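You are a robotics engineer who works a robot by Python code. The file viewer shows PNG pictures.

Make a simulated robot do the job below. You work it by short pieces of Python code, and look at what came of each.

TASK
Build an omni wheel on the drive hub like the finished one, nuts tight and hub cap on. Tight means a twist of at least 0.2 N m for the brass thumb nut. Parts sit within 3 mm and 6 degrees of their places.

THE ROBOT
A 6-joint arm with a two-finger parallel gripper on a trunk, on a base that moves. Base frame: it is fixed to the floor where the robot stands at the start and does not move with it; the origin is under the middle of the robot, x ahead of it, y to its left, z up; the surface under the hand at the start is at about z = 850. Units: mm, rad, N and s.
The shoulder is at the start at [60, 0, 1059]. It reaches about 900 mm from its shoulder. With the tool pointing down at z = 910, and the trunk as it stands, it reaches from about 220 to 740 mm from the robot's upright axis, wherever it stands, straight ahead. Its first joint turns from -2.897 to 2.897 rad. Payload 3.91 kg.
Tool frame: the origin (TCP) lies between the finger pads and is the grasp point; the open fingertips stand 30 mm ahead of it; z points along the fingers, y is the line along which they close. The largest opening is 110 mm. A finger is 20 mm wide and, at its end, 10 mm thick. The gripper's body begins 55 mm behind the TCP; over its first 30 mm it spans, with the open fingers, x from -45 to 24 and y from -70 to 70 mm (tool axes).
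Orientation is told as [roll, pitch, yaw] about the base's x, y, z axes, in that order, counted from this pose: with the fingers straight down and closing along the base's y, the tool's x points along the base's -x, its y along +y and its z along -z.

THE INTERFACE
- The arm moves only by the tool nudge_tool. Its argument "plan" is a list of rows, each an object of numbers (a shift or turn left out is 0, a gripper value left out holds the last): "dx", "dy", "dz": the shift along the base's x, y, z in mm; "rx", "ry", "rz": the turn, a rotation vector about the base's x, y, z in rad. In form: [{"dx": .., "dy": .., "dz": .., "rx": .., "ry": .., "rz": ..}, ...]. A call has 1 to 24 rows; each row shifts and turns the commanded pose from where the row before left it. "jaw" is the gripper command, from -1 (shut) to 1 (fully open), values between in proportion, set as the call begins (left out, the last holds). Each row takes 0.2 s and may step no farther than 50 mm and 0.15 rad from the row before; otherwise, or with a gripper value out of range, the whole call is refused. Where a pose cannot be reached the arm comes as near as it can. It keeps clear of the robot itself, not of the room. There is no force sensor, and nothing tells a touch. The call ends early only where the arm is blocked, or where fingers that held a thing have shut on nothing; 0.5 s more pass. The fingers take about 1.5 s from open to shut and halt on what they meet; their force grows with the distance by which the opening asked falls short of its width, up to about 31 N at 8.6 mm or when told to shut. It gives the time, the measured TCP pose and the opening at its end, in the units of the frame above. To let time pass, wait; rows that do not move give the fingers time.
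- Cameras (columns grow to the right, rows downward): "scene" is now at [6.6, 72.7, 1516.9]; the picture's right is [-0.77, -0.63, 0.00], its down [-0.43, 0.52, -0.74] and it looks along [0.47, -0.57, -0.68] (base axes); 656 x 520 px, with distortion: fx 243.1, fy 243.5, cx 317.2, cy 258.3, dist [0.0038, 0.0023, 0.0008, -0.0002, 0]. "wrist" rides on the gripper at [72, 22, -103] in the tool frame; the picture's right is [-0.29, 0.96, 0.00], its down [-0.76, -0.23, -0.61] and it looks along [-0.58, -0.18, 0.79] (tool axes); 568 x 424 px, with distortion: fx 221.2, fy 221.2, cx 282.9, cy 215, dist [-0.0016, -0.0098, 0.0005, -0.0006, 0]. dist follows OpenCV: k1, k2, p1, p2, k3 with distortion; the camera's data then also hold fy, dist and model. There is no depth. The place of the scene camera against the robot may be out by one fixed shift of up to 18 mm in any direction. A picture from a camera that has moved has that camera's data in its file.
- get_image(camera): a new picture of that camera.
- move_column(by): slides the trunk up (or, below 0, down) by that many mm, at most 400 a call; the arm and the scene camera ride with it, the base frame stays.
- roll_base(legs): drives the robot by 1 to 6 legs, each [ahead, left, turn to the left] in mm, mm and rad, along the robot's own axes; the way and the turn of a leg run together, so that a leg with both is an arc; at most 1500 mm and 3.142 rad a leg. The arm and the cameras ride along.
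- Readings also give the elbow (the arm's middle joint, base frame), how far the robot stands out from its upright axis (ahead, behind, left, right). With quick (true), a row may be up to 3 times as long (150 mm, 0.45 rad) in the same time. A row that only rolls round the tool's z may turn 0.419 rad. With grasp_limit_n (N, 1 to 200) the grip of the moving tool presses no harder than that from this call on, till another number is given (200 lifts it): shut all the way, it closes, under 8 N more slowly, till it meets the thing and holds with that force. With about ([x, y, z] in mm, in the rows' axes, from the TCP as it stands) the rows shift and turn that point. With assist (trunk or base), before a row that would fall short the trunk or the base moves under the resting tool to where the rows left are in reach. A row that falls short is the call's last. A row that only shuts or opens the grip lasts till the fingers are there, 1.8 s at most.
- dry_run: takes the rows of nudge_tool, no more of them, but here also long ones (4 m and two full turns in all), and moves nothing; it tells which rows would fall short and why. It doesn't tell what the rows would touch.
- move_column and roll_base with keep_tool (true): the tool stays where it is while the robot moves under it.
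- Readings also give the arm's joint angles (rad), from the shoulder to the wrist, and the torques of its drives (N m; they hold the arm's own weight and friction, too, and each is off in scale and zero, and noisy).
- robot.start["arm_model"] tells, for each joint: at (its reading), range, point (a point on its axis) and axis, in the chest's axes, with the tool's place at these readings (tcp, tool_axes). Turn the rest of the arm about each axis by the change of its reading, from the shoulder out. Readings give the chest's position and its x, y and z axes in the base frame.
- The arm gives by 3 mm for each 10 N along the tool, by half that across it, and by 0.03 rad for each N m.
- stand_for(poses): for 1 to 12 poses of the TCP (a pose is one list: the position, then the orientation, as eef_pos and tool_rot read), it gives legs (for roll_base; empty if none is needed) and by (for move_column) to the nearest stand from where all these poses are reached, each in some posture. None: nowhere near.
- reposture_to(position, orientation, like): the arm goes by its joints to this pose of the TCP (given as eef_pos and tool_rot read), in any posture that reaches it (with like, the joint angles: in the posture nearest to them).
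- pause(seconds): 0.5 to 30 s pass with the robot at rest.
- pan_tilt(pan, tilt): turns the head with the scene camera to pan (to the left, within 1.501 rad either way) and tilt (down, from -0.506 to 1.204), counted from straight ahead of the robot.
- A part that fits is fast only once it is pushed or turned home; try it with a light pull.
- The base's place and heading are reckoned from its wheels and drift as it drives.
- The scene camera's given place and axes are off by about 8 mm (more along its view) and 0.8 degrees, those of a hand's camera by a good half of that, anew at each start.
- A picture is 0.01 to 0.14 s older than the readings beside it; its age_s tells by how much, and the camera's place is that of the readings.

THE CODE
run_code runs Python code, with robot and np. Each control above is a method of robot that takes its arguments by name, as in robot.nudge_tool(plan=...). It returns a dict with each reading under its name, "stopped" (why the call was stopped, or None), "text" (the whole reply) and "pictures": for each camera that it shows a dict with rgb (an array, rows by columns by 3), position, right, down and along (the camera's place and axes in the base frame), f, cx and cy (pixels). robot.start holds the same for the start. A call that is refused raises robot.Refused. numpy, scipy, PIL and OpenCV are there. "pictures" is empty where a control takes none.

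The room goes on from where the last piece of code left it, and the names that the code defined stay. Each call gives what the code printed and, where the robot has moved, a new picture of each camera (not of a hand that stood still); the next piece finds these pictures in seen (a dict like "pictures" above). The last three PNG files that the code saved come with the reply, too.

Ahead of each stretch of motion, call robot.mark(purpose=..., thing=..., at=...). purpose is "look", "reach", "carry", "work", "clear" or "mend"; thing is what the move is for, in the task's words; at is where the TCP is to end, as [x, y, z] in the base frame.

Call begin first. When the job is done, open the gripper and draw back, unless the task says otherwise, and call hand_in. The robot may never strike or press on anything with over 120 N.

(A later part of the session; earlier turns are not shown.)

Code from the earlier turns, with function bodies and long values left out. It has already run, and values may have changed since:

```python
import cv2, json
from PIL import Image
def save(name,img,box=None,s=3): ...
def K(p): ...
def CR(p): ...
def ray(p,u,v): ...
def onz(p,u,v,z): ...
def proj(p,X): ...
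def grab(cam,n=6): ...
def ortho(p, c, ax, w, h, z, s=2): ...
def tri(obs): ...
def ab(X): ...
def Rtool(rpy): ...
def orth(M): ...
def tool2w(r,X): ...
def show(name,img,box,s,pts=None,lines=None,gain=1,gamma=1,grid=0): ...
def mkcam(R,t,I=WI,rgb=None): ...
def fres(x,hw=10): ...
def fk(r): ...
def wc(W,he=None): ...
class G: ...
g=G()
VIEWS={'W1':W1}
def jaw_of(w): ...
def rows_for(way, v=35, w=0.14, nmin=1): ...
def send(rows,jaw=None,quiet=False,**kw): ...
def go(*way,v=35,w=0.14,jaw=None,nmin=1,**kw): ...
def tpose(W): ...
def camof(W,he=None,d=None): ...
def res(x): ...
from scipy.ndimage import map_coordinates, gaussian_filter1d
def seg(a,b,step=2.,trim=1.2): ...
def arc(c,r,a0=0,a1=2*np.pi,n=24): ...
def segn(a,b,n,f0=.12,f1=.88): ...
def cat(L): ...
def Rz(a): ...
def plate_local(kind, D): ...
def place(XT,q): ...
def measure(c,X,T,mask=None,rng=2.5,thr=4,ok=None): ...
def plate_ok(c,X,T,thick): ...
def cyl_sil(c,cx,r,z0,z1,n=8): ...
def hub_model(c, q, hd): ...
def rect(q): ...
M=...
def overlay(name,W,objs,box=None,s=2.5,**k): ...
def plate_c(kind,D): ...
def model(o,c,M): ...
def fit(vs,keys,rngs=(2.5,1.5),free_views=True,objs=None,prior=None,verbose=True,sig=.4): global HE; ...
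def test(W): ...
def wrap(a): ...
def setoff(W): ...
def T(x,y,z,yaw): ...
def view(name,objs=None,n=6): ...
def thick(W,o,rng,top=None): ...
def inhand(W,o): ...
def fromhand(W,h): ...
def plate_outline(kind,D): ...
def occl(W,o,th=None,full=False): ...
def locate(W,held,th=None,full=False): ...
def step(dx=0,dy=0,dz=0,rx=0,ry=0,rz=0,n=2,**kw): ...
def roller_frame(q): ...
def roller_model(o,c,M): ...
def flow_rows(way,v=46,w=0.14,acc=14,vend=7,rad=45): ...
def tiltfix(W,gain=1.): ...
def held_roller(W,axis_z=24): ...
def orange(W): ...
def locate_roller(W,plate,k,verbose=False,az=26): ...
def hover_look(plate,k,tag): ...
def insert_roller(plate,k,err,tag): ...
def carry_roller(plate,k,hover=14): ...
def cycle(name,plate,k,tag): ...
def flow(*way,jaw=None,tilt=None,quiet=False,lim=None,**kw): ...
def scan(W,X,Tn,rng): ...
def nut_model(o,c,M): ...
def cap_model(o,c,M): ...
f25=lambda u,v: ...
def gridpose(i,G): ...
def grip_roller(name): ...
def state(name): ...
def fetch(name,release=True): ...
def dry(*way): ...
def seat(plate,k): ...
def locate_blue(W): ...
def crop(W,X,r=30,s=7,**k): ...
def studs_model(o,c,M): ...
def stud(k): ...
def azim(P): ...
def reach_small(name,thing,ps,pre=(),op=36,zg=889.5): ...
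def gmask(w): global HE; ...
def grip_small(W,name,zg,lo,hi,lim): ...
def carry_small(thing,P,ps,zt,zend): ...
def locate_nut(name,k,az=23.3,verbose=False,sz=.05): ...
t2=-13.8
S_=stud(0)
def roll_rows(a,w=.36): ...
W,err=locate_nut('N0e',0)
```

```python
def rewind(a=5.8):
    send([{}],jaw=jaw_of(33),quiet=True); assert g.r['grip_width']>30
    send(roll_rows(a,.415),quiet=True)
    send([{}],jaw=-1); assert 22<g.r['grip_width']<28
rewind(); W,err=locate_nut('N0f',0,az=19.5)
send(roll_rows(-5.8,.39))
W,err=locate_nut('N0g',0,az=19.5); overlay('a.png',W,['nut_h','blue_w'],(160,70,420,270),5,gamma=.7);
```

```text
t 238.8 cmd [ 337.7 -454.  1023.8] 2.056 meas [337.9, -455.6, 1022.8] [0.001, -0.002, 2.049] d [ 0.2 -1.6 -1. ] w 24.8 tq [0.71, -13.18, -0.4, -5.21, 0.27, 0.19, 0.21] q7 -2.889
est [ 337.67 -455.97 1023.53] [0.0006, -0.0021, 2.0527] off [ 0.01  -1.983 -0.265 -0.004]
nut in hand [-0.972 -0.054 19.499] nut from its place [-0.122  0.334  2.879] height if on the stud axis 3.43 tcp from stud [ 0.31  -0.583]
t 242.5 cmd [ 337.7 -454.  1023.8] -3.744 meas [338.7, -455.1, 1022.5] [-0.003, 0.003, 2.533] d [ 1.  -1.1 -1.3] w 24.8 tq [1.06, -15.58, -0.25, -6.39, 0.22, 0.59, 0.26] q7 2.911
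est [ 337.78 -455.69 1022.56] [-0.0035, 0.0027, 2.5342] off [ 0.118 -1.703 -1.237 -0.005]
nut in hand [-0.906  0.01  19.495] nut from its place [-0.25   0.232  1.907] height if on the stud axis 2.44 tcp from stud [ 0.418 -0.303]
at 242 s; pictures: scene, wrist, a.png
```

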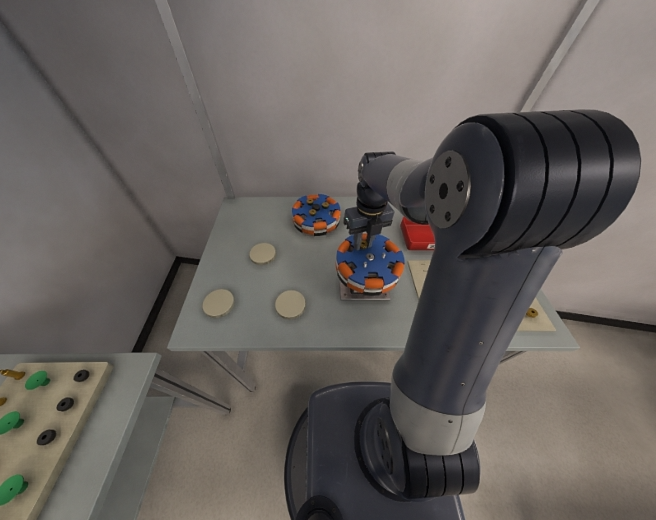

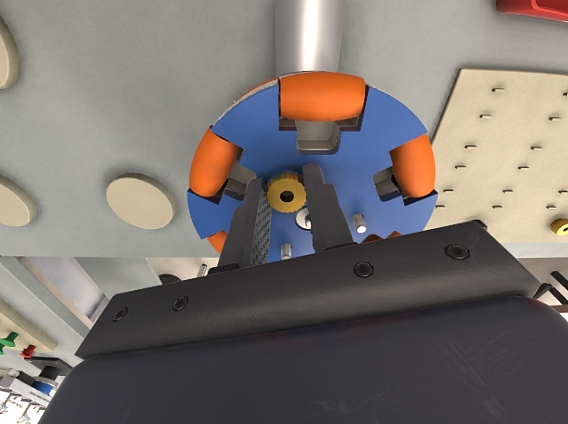

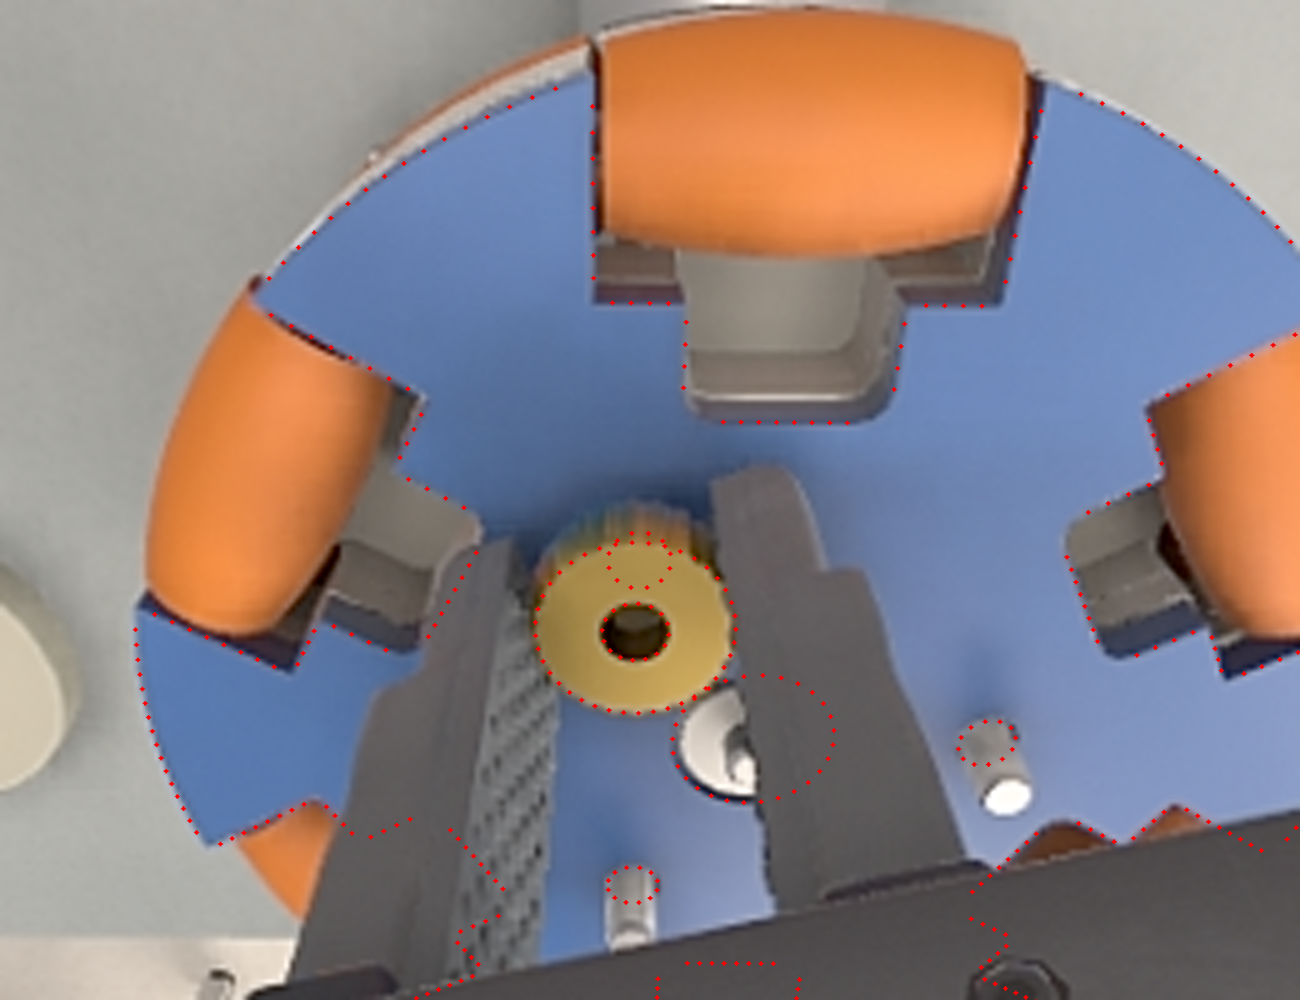

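```python
T7=float(np.median([l[2]['joint torques'][6] for l in g.log])); print('free torque',T7,np.std([l[2]['joint torques'][6] for l in g.log[-80:]]))
def turn(total,chunks,thr=.16):
    done=0
    for c in chunks:
        send(roll_rows(-c,.39)); done+=c
        if abs(g.r['joint torques'][6]-T7)>thr: return done,True
    return done,False
rewind(); print(turn(5.8,[2.9,2.9]))
W,err=locate_nut('N0h',0,az=20.5); overlay('a.png',W,['nut_h','blue_w'],(160,70,420,270),5,gamma=.7);
```

```text
free torque 0.23 0.08785641695402789
t 247.3 cmd [ 337.7 -454.  1023.8] 2.056 meas [338.5, -454.2, 1024.3] [0.0, -0.001, 2.059] d [ 0.8 -0.2  0.5] w 24.6 tq [2.21, -13.49, -0.12, -5.26, -0.37, 0.15, 0.3] q7 -2.897
t 249.9 cmd [ 337.7 -454.  1023.8] -0.844 meas [337.4, -453.8, 1024.5] [0.0, 0.004, -0.847] d [-0.3  0.2  0.7] w 24.6 tq [0.96, -14.28, 0.08, -6.61, 0.3, 0.24, 0.21] q7 0.01
t 252.1 cmd [ 337.7 -454.  1023.8] -3.744 meas [338.2, -454.0, 1022.9] [0.001, -0.005, 2.538] d [ 0.5 -0.  -0.9] w 24.6 tq [0.59, -15.71, -0.17, -7.24, 0.35, 0.1, 0.22] q7 2.909
(5.8, False)
est [ 337.4  -455.32 1022.63] [-0.0013, -0.0027, 2.5426] off [-0.263 -1.337 -1.167  0.003]
nut in hand [-0.085  0.011 20.5  ] nut from its place [-0.07   0.155  0.975] height if on the stud axis 1.24 tcp from stud [0.037 0.063]
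at 252 s; pictures: scene, wrist, a.png
```

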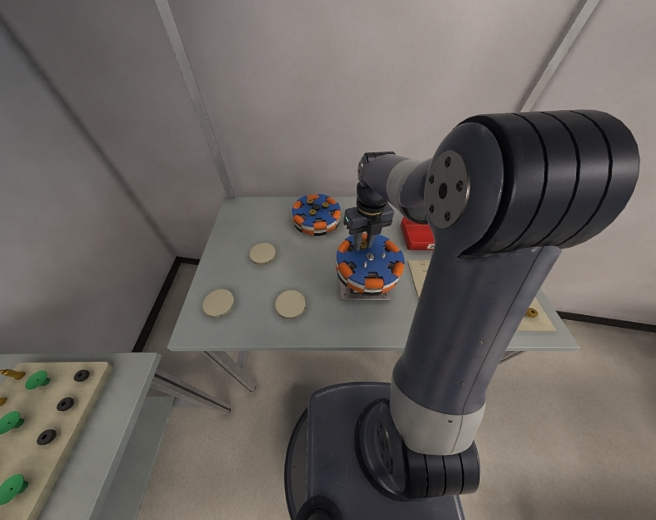

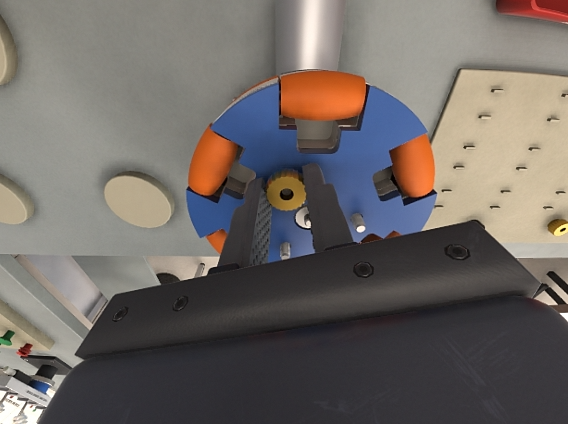

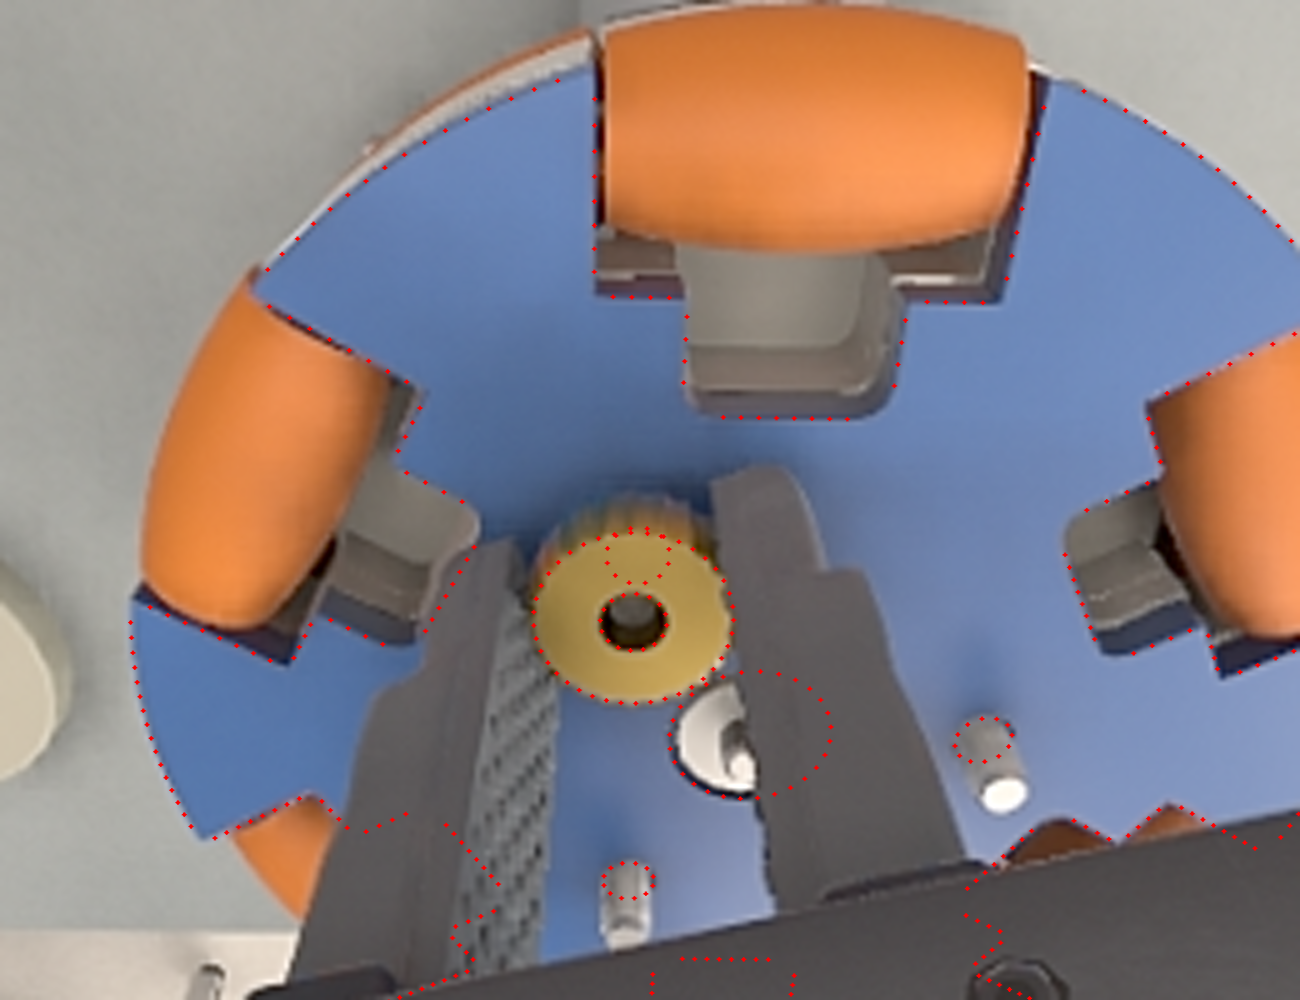

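```python
rewind(); print(turn(5.8,[1.0,1.0,1.0,1.0,.9,.9]))
W,err=locate_nut('N0i',0,az=21.5); overlay('a.png',W,['nut_h','blue_w'],(160,70,420,270),5,gamma=.7);
```

```text
t 257.4 cmd [ 337.7 -454.  1023.8] 2.056 meas [337.1, -454.1, 1023.1] [0.003, 0.003, 2.053] d [-0.6 -0.1 -0.7] w 25.0 tq [1.8, -14.67, -0.12, -5.59, -0.27, 0.13, 0.28] q7 -2.889
t 258.6 cmd [ 337.7 -454.  1023.8] 1.056 meas [338.7, -453.5, 1022.5] [-0.004, 0.001, 1.054] d [ 1.   0.5 -1.3] w 24.6 tq [2.49, -14.25, -0.3, -7.23, -0.33, -0.19, 0.23] q7 -1.894
t 259.8 cmd [ 337.7 -454.  1023.8] 0.056 meas [337.7, -454.7, 1023.3] [0.001, -0.006, 0.051] d [ 0.  -0.7 -0.5] w 24.6 tq [3.54, -14.44, -0.28, -6.05, -0.65, 0.18, 0.29] q7 -0.892
t 260.9 cmd [ 337.7 -454.  1023.8] -0.944 meas [338.2, -454.5, 1023.2] [0.0, 0.001, -0.942] d [ 0.5 -0.5 -0.6] w 24.6 tq [2.65, -15.08, -0.26, -7.07, -0.1, 0.23, 0.24] q7 0.106
t 262.0 cmd [ 337.7 -454.  1023.8] -1.944 meas [337.6, -455.2, 1022.9] [-0.002, 0.002, -1.943] d [-0.1 -1.2 -0.9] w 24.6 tq [1.23, -14.92, -0.12, -6.18, 0.37, -0.05, 0.19] q7 1.105
t 263.1 cmd [ 337.7 -454.  1023.8] -2.844 meas [337.2, -454.7, 1022.7] [-0.001, 0.0, -2.844] d [-0.5 -0.7 -1.1] w 24.6 tq [0.5, -16.17, -0.16, -6.95, 0.32, 0.17, 0.25] q7 2.005
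t 264.2 cmd [ 337.7 -454.  1023.8] -3.744 meas [337.2, -454.2, 1022.7] [0.001, 0.0, 2.539] d [-0.5 -0.2 -1.1] w 24.6 tq [2.33, -15.6, -0.02, -8.23, -0.4, -0.32, 0.27] q7 2.906
(5.800000000000001, False)
est [ 336.75 -454.81 1021.73] [-0.0006, 0.0007, 2.5394] off [-0.905 -0.822 -2.066 -0.   ]
nut in hand [ 0.161 -0.05  21.498] nut from its place [-0.424  0.531 -0.923] height if on the stud axis 0.19 tcp from stud [-0.605  0.578]
at 264 s; pictures: scene, wrist, a.png
```

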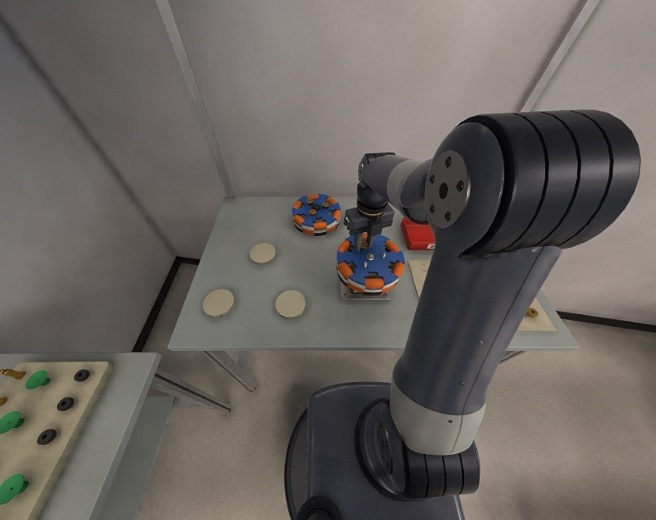

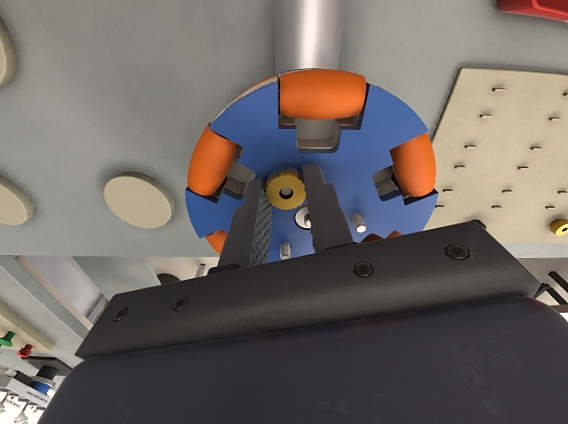

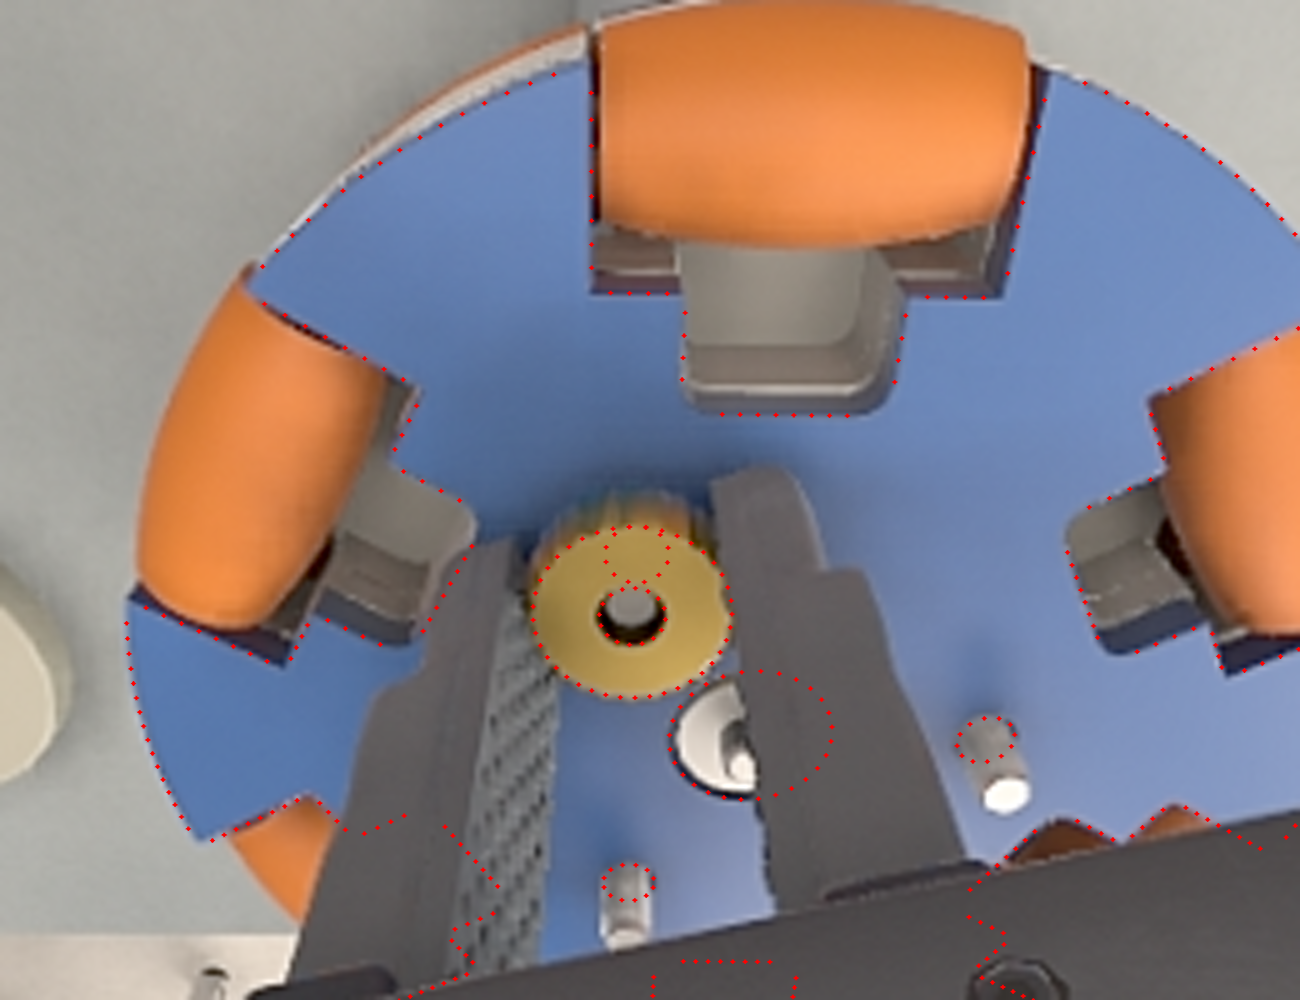

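```python
rewind(); print(turn(5.8,[1.0,.8,.8,.8,.8,.8,.8]))
W,err=locate_nut('N0j',0,az=22.); overlay('a.png',W,['nut_h','blue_w'],(160,70,420,270),5,gamma=.7);
```

```text
t 269.0 cmd [ 337.7 -454.  1023.8] 2.056 meas [337.6, -453.9, 1023.3] [-0.001, -0.008, 2.058] d [-0.1  0.1 -0.5] w 24.8 tq [1.85, -13.88, 0.12, -7.32, -0.15, -0.25, 0.27] q7 -2.902
t 270.2 cmd [ 337.7 -454.  1023.8] 1.056 meas [337.8, -454.0, 1023.0] [0.001, -0.004, 1.055] d [ 0.1 -0.  -0.8] w 24.6 tq [2.35, -14.93, -0.08, -6.1, -0.39, 0.07, 0.27] q7 -1.894
t 271.3 cmd [ 337.7 -454.  1023.8] 0.256 meas [337.8, -454.0, 1022.9] [0.0, -0.002, 0.258] d [ 0.1 -0.  -0.9] w 24.6 tq [2.23, -13.78, -0.06, -6.6, -0.24, 0.33, 0.28] q7 -1.096
t 272.6 cmd [ 337.7 -454.  1023.8] -0.544 meas [337.5, -453.9, 1023.5] [0.002, 0.005, -0.544] d [-0.2  0.1 -0.3] w 25.0 tq [2.02, -14.39, -0.14, -7.23, -0.46, -0.33, 0.33] q7 -0.297
t 273.8 cmd [ 337.7 -454.  1023.8] -1.344 meas [338.2, -454.5, 1023.5] [0.0, 0.001, -1.343] d [ 0.5 -0.5 -0.3] w 24.7 tq [2.46, -14.13, 0.05, -7.17, -0.31, -0.05, 0.43] q7 0.503
(3.4000000000000004, True)
est [ 337.17 -455.11 1023.59] [0.0013, 0.0031, -1.3409] off [-0.485 -1.123 -0.21   0.003]
nut in hand [ 0.144  0.115 22.001] nut from its place [-0.095  0.516  0.431] height if on the stud axis -0.41 tcp from stud [-0.185  0.277]
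at 274 s; pictures: scene, wrist, a.png
```

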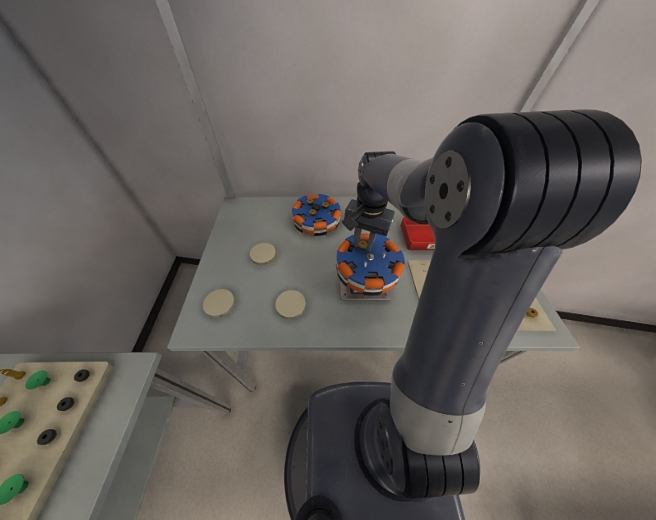

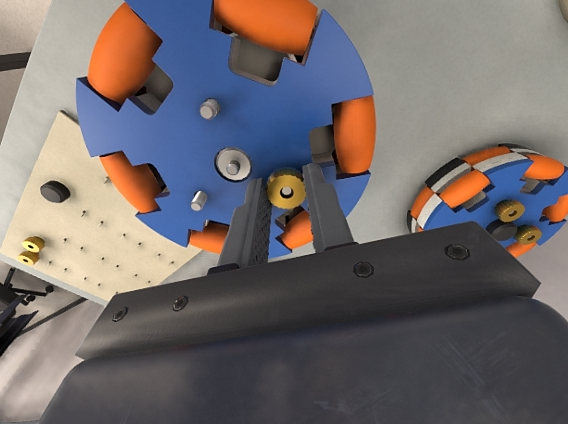

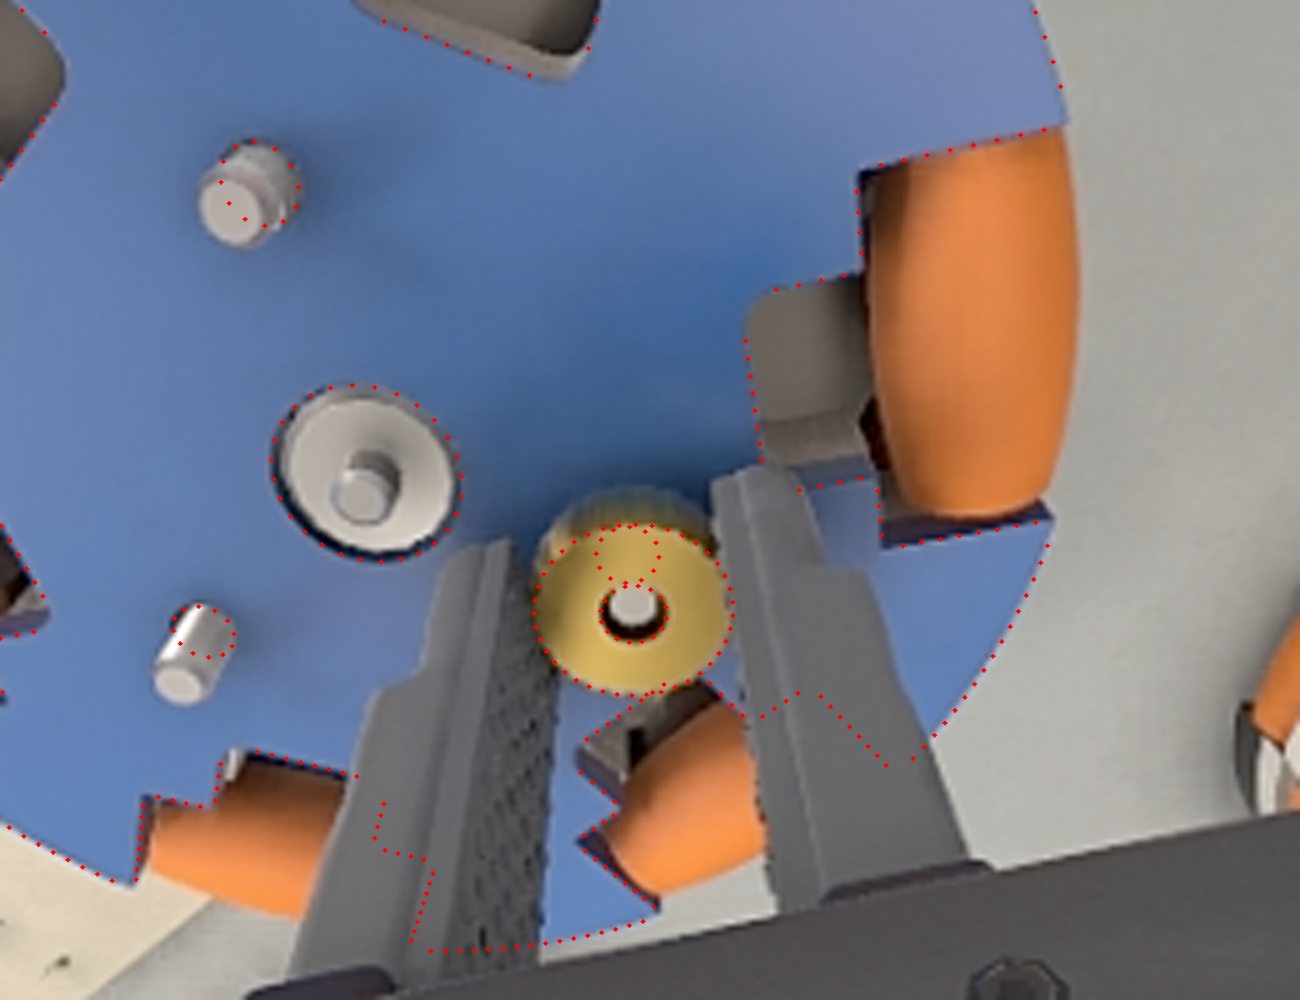

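```python
for i in range(3):
    send([dict(rz=-.15),dict(rz=-.15)])
    if g.r['joint torques'][6]-T7>.36: break
r=robot.pause(seconds=.5); print(r['joint torques'])
W,err=locate_nut('N0k',0,az=22.); overlay('a.png',W,['nut_h','blue_w'],(160,70,420,270),5,gamma=.7);
```

```text
t 274.6 cmd [ 337.7 -454.  1023.8] -1.644 meas [337.4, -455.9, 1023.8] [0.002, 0.001, -1.644] d [-0.3 -1.9  0. ] w 25.6 tq [2.42, -13.8, -0.28, -5.12, -0.19, 0.12, 0.29] q7 0.801
t 275.4 cmd [ 337.7 -454.  1023.8] -1.944 meas [337.4, -455.4, 1024.0] [-0.005, -0.003, -1.942] d [-0.3 -1.4  0.2] w 25.5 tq [2.5, -12.75, -0.35, -5.07, -0.12, 0.3, 0.28] q7 1.107
t 276.2 cmd [ 337.7 -454.  1023.8] -2.244 meas [338.4, -453.9, 1023.7] [-0.003, -0.002, -2.245] d [ 0.7  0.1 -0.1] w 24.9 tq [1.39, -13.16, -0.29, -5.28, -0.1, 0.19, 0.23] q7 1.408
[1.78, -13.36, -0.13, -5.5, 0.1, 0.17, 0.09]
est [ 337.22 -455.33 1023.29] [-0.0011, 0.001, -2.2431] off [-0.435 -1.344 -0.507  0.001]
nut in hand [ 0.392  0.097 22.002] nut from its place [0.18  0.334 0.132] height if on the stud axis -0.43 tcp from stud [-0.135  0.056]
at 277 s; pictures: scene, wrist, a.png
```

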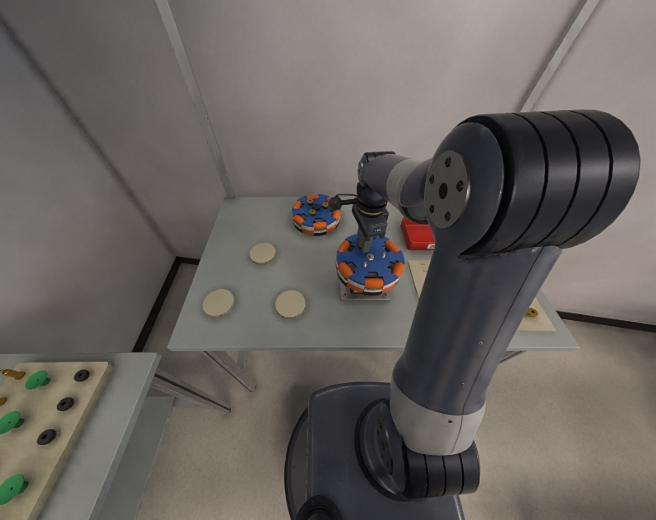

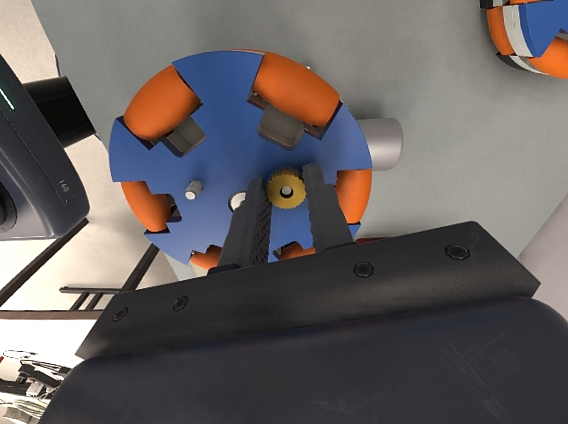

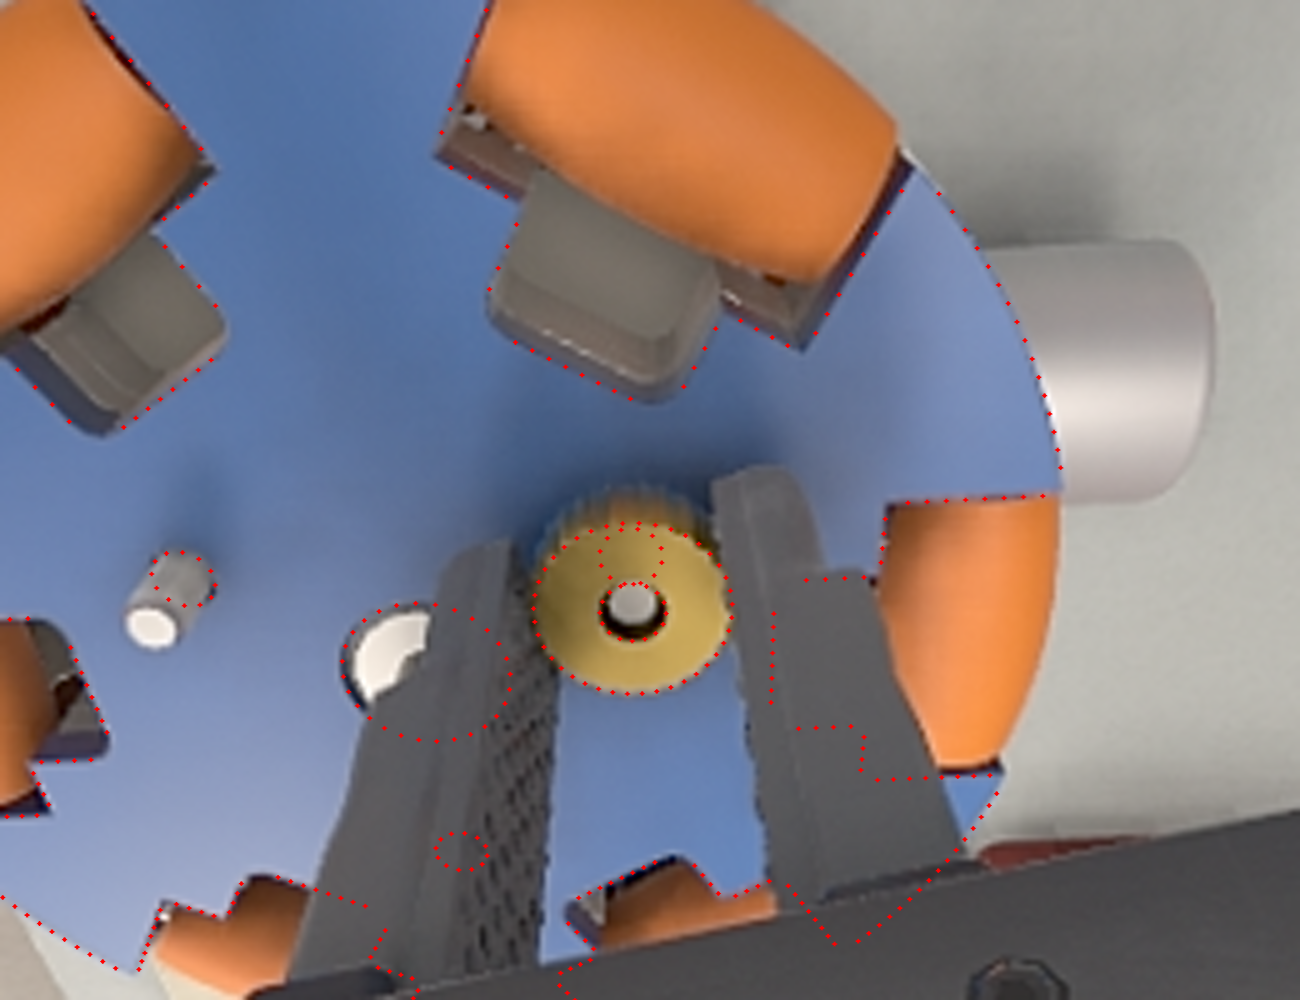

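```python
def knurl(W,k,h,N=None):
    c=camof(W); p,R,e=test(W); S_=stud(k); M['nut_t']=np.r_[S_[:2],M['blue_w'][2]+16.5+h]; q0=M['nut_t'].copy()
    fit([W['name']],['nut_t'],objs=['nut_t'],free_views=False,verbose=False,prior=lambda m:(m['nut_t']-q0)/[3,3,.05]); q=M['nut_t']
    a0=np.arctan2(*(c['position']-q)[1::-1]); out=[]
    for off,r,dz in ((0,12.8,-5),(np.pi,12.6,0)):
        a=a0+off+np.linspace(-.95,.95,200); X=q+np.stack([r*np.cos(a),r*np.sin(a),dz+0*a],1); uv=proj(c,X).astype(np.float32)
        s=cv2.remap(W['rgb'].astype(np.float32),uv[None,:,0],uv[None,:,1],cv2.INTER_CUBIC)[0]; s=s[:,0]+s[:,1]-s[:,2]; s=(s-gaussian_filter1d(s,14))*np.hanning(200)
        if N is None: out.append(int(np.argmax([abs((s*np.exp(-1j*n*a)).sum()) for n in range(14,45)]))+14)
        else: z=(s*np.exp(-1j*N*a)).sum(); out.append((round(abs(z)/100,1),round(float(np.angle(z)),2)))
    return out
for v,h in (('N0d',4.2),('N0e',3.6),('N0g',2.4),('N0h',1.2),('N0i',.1),('N0j',-.4),('N0k',-.4)): print(v,knurl(VIEWS[v],0,h),knurl(VIEWS[v],0,h,24))
Image.fromarray(np.hstack([show(None,VIEWS[v]['rgb'],(260,162,314,216),12,gamma=.7) for v in ('N0j','N0k')])).save('a.png')
```

```text
N0d [18, 24] [(np.float64(2.1), 2.91), (np.float64(4.9), 1.74)]
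N0e [18, 24] [(np.float64(2.7), 2.4), (np.float64(7.2), 1.35)]
N0g [20, 24] [(np.float64(2.6), -2.71), (np.float64(9.8), 2.22)]
N0h [20, 24] [(np.float64(2.0), -2.16), (np.float64(8.5), 2.82)]
N0i [18, 24] [(np.float64(1.3), -2.6), (np.float64(8.1), 2.86)]
N0j [14, 24] [(np.float64(1.1), -2.57), (np.float64(8.8), -0.72)]
N0k [19, 24] [(np.float64(0.4), -1.45), (np.float64(7.9), -0.89)]
at 277 s; pictures: a.png
```

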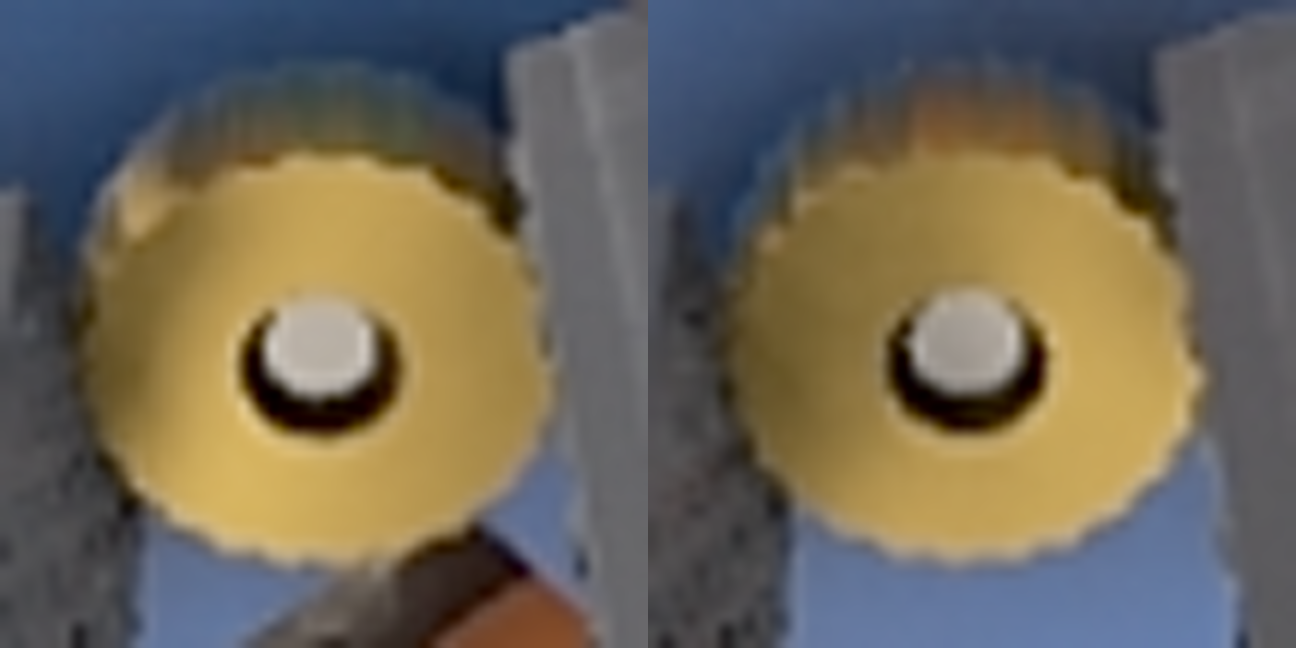

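```python
send([{},dict(rz=-.3),dict(rz=-.355)],jaw=-1,grasp_limit_n=200)
W,err=locate_nut('N0l',0,az=22.); print(knurl(W,0,-.4,24))
```

```text
t 277.7 cmd [ 337.7 -454.  1023.8] -2.899 meas [338.3, -454.0, 1023.3] [-0.001, -0.002, -2.897] d [ 0.6 -0.  -0.5] w 24.6 tq [1.9, -13.39, 0.02, -5.02, -0.05, 0.23, 0.27] q7 2.061
est [ 337.14 -455.32 1023.06] [-0.0003, -0.0006, -2.8963] off [-0.521 -1.336 -0.743  0.002]
nut in hand [ 0.228  0.008 22.001] nut from its place [-0.013  0.114 -0.103] height if on the stud axis -0.08 tcp from stud [-0.221  0.064]
[(np.float64(0.8), 0.89), (np.float64(12.0), 2.46)]
at 278 s; pictures: scene, wrist
```

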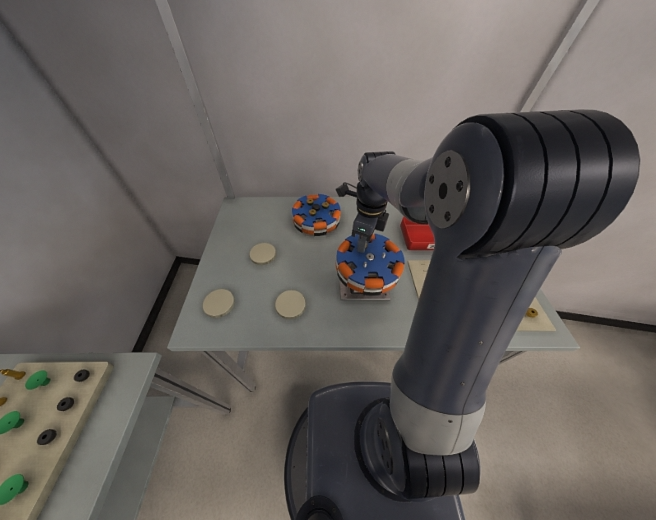

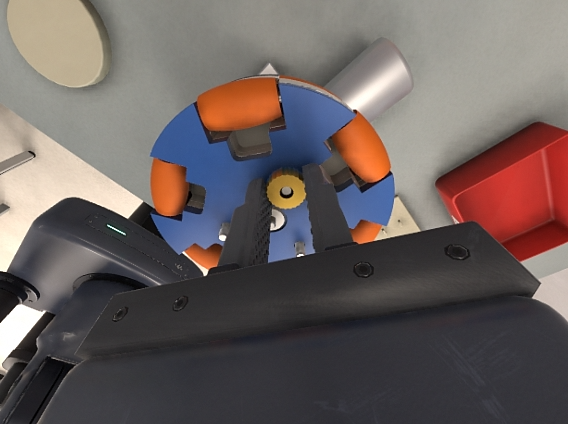

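```python
send([dict(rz=-.2)])
W,err=locate_nut('N0m',0,az=22.); print(knurl(W,0,-.4,24))
```

```text
t 278.3 cmd [ 337.7 -454.  1023.8] -3.099 meas [337.5, -454.8, 1023.1] [-0.002, -0.006, -3.087] d [-0.2 -0.8 -0.7] w 24.7 tq [1.07, -13.43, 0.1, -6.22, 0.19, -0.35, 0.5] q7 2.251
est [ 336.83 -455.41 1022.86] [-0.0025, -0.0032, -3.0854] off [-0.833 -1.424 -0.945  0.013]
nut in hand [ 0.462  0.025 21.998] nut from its place [-0.143  0.028 -0.303] height if on the stud axis -0.07 tcp from stud [-0.533 -0.024]
[(np.float64(0.3), 0.17), (np.float64(11.3), 2.6)]
at 278 s; pictures: scene, wrist
```

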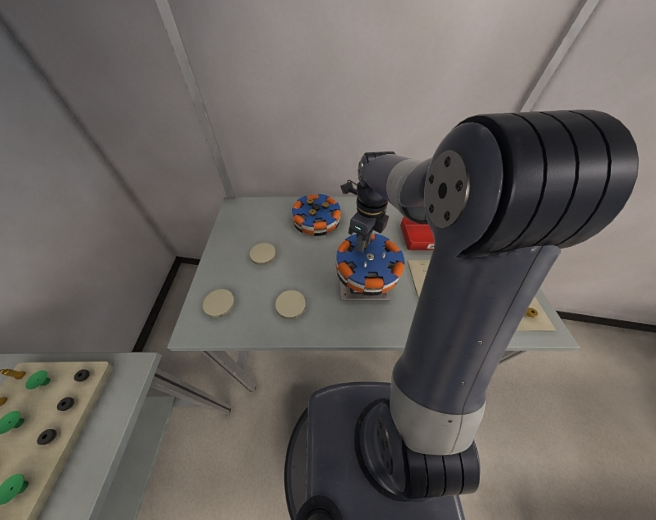

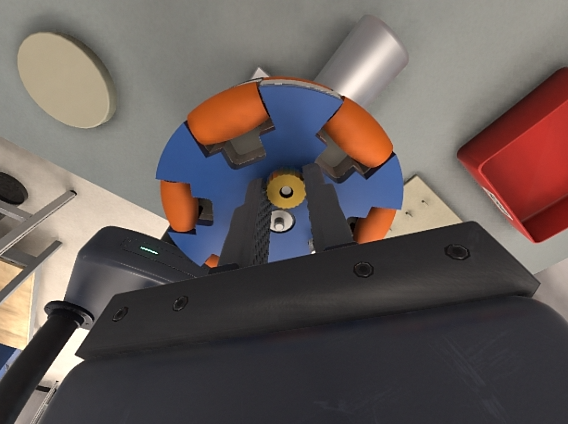

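```python
def leave(thing,op=33):
    p=g.p+g.off[:3]; y0=g.yaw; g.off[3]=0
    robot.mark(purpose='clear',thing=thing,at=[float(p[0]),float(p[1]),1055.])
    send([{}],jaw=jaw_of(op)); assert g.r['grip_width']>op-2
    return [T(p[0],p[1],1040,y0+.03),T(p[0],p[1],1062,y0+.12)]
def reach_small(name,thing,ps,pre=(),op=36,zg=891.3):
    q=M[name]; p=g.p+g.off[:3]; y0=g.yaw; zc=1062
    d=p[:2]-q[:2]; c=M['hub'][:2]-q[:2]; u=d/np.linalg.norm(d); s_in=c@u-np.sqrt(max(150**2-(c@c-(c@u)**2),0)); f=float(np.clip((s_in-15)/np.linalg.norm(d),0.05,.8)); m=q[:2]+f*d
    robot.mark(purpose='reach',thing=thing,at=[float(q[0]),float(q[1]),zg]); g.off=np.array([-.3,-1.5,-.8,0])
    flow(*pre,T(m[0],m[1],zc,y0+(ps-y0)*.38),T(q[0],q[1],945,y0+(ps-y0)*.95),T(q[0],q[1],908,ps),jaw=jaw_of(op),w=.148,v=49)
    W=view('P'+name,[name]); W['d']=np.array([0,-.8,-.4,0,0,0]); z0=M[name][2]
    fit([W['name']],[name],rngs=(5,4,3,2,1.2),free_views=False,prior=lambda m:np.array([(m[name][2]-z0)/.7])); setoff(W); return W
pre=leave('brass thumb nut',36)
W=reach_small('nut_1','brass thumb nut',-.1,pre); overlay('a.png',W,['nut_1','nut_2'],(180,80,400,260),5)
assert np.linalg.norm(M['nut_1'][:2]-test(W)[0][:2])<5
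```

```text
t 278.9 cmd [ 337.7 -454.  1023.8] -3.099 meas [337.9, -455.1, 1023.0] [-0.002, -0.005, -3.097] d [ 0.2 -1.1 -0.8] w 35.6 tq [1.09, -13.82, 0.02, -6.26, -0.08, -0.03, 0.29] q7 2.262
t 284.7 cmd [ -90.7 -607.9  908.8] -0.1 meas [-90.1, -607.9, 907.3] [-0.001, 0.003, -0.099] d [ 0.6  0.  -1.5] w 35.6 tq [1.47, -18.16, -0.09, -4.89, -0.13, -0.02, 0.23] q7 -1.747
   Pnut_1 nut_1 2 med|r| 0.00;
nut_1 [-88.6883, -610.3379, 868.1403] +- [0.594, 0.413, 0.7]
est [ -90.38 -609.58  907.35] [0.0011, 0.0025, -0.0983] off [ 0.34  -1.652 -1.452  0.002]
at 285 s; pictures: scene, wrist, a.png
```

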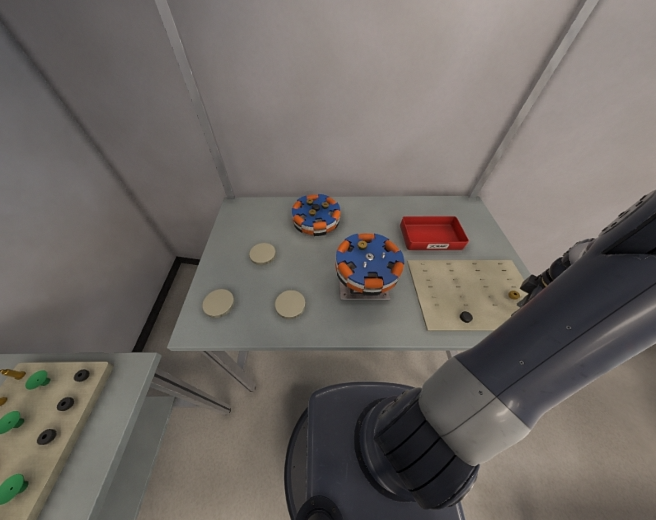

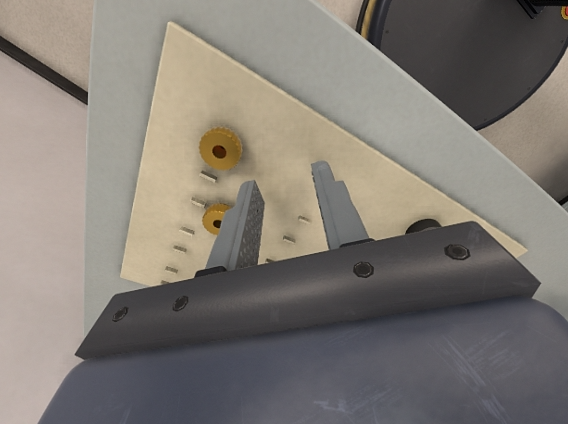

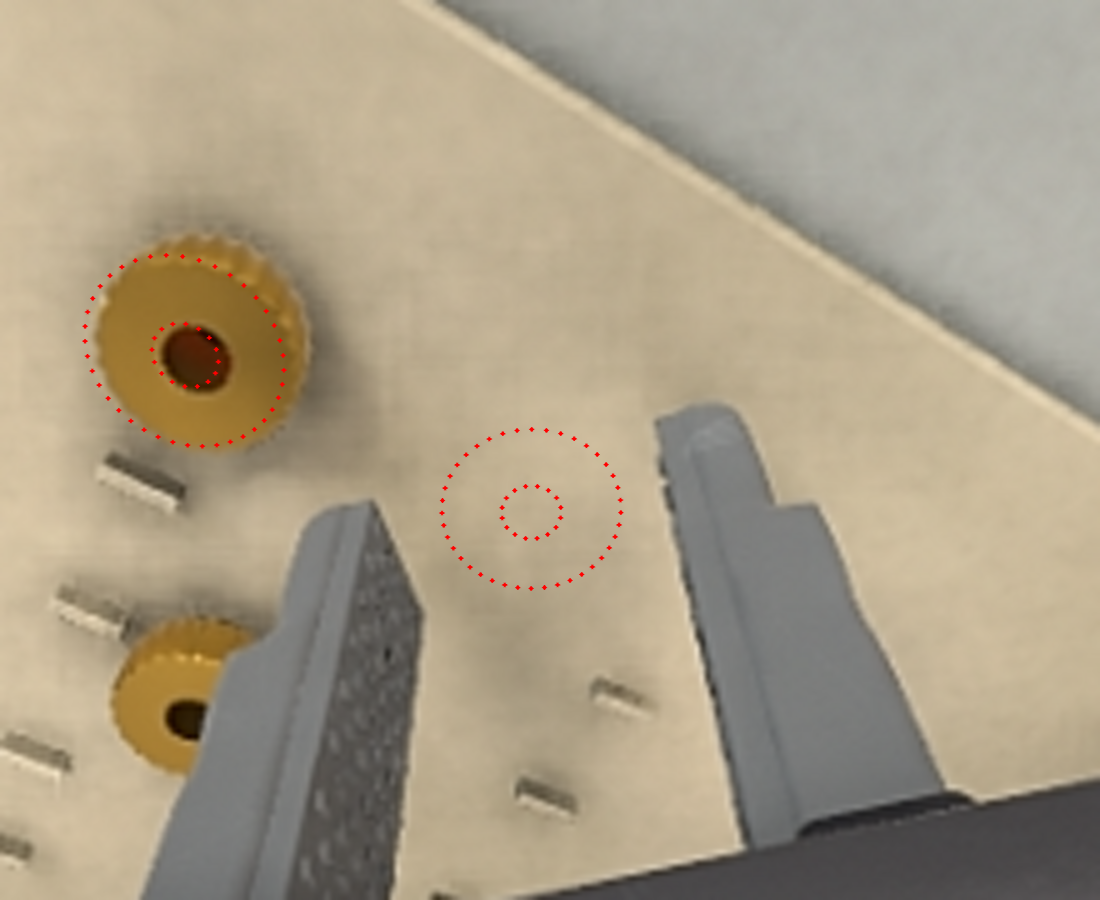

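```python
print(g.r['text'])
W=view('Pn1b',['mat']); W['d']=np.array([0,-.8,-.4,0,0,0]); c=camof(W)
M['nut_1']=onz(c,217.3,223.6,868.1); M['nut_2']=onz(c,219,151.5,868.1)
fit(['Pn1b'],['nut_1','nut_2'],objs=['nut_1','nut_2'],rngs=(3,2,1.2),free_views=False)
kp,ky=g.p.copy(),g.yaw; g.p,g.yaw=g.log[-2][0].copy(),g.log[-2][1]; q=np.array([-91,-609.4]); y0=g.yaw; ps=-.1; p=g.p
d=p[:2]-q; cc=M['hub'][:2]-q; u=d/np.linalg.norm(d); s_in=cc@u-np.sqrt(max(150**2-(cc@cc-(cc@u)**2),0)); m=q+(s_in-15)/np.linalg.norm(d)*d
print(flow_rows(pre+[T(m[0],m[1],1062,y0+(ps-y0)*.38),T(q[0],q[1],945,y0+(ps-y0)*.95),T(q[0],q[1],908,ps)],w=.148,v=49)[1].round(1)); g.p,g.yaw=kp,ky
overlay('a.png',W,['nut_1','nut_2'],(160,110,320,270),7); S=grab('scene'); show('b.png',S['rgb'],(320,200,570,345),5);
```

```text
time: 284.7
eef_pos: [-90.1, -607.9, 907.3]
tool_rot: [-0.001, 0.003, -0.099]
grip_width: 35.6
joint angles: [0.932, 0.805, 0.0, 1.389, -0.002, 0.948, -1.747]
joint torques: [1.47, -18.16, -0.09, -4.89, -0.13, -0.02, 0.23]
elbow: [-21.2, -362.9, 1337.3]
joints allow a turn about the tool's z of: [4.712, -1.222]
trunk travel left (down, up): [-499.0, 91.0]
robot x, y, heading: [8.9, -83.3, -0.913]
stands out: [414.0, 296.0, 296.0, 457.0]
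chest position: [6.0, -82.3, 1058.3]
chest axes: [[0.6113, -0.7914, -0.0005], [0.7914, 0.6113, 0.0005], [-0.0001, -0.0007, 1.0]]
head pan, tilt: [0.0, 0.901]
   Pn1b nut_1 20 med|r| 0.13;   Pn1b nut_2 54 med|r| 0.26;
nut_1 [-77.5693, -671.1824, 871.9098] +- [1.283, 1.738, 2.395]
nut_2 [-125.6151, -640.4199, 869.6344] +- [0.209, 0.341, 0.742]
[[ 337.7 -454.  1023.8   -3.1]
 [ 337.7 -454.  1037.4   -3.1]
 [ 335.3 -454.8 1056.4   -3. ]
 [ 317.5 -461.1 1061.9   -2.9]
 [ 292.9 -469.8 1063.1   -2.7]
 [ 267.6 -478.7 1063.1   -2.6]
 [ 242.3 -487.6 1063.2   -2.4]
 [ 217.  -496.5 1063.3   -2.3]
 [ 191.8 -505.4 1063.1   -2.2]
 [ 167.6 -514.  1060.6   -2. ]
 [ 144.8 -522.2 1055.1   -1.9]
 [ 123.1 -530.  1047.    -1.7]
 [ 102.1 -537.6 1037.2   -1.6]
 [  81.2 -545.2 1027.4   -1.4]
 [  60.2 -552.8 1017.6   -1.3]
 [  39.3 -560.4 1007.7   -1.1]
 [  18.4 -568.   997.9   -1. ]
 [  -2.6 -575.6  988.1   -0.9]
 [ -23.5 -583.2  978.3   -0.7]
 [ -44.4 -590.7  968.5   -0.6]
 [ -65.  -598.2  958.2   -0.4]
 [ -83.1 -604.8  944.9   -0.3]
 [ -91.2 -607.7  929.5   -0.2]
 [ -91.3 -607.7  914.5   -0.1]
 [ -91.3 -607.7  909.5   -0.1]]
at 285 s; pictures: a.png, b.png
```

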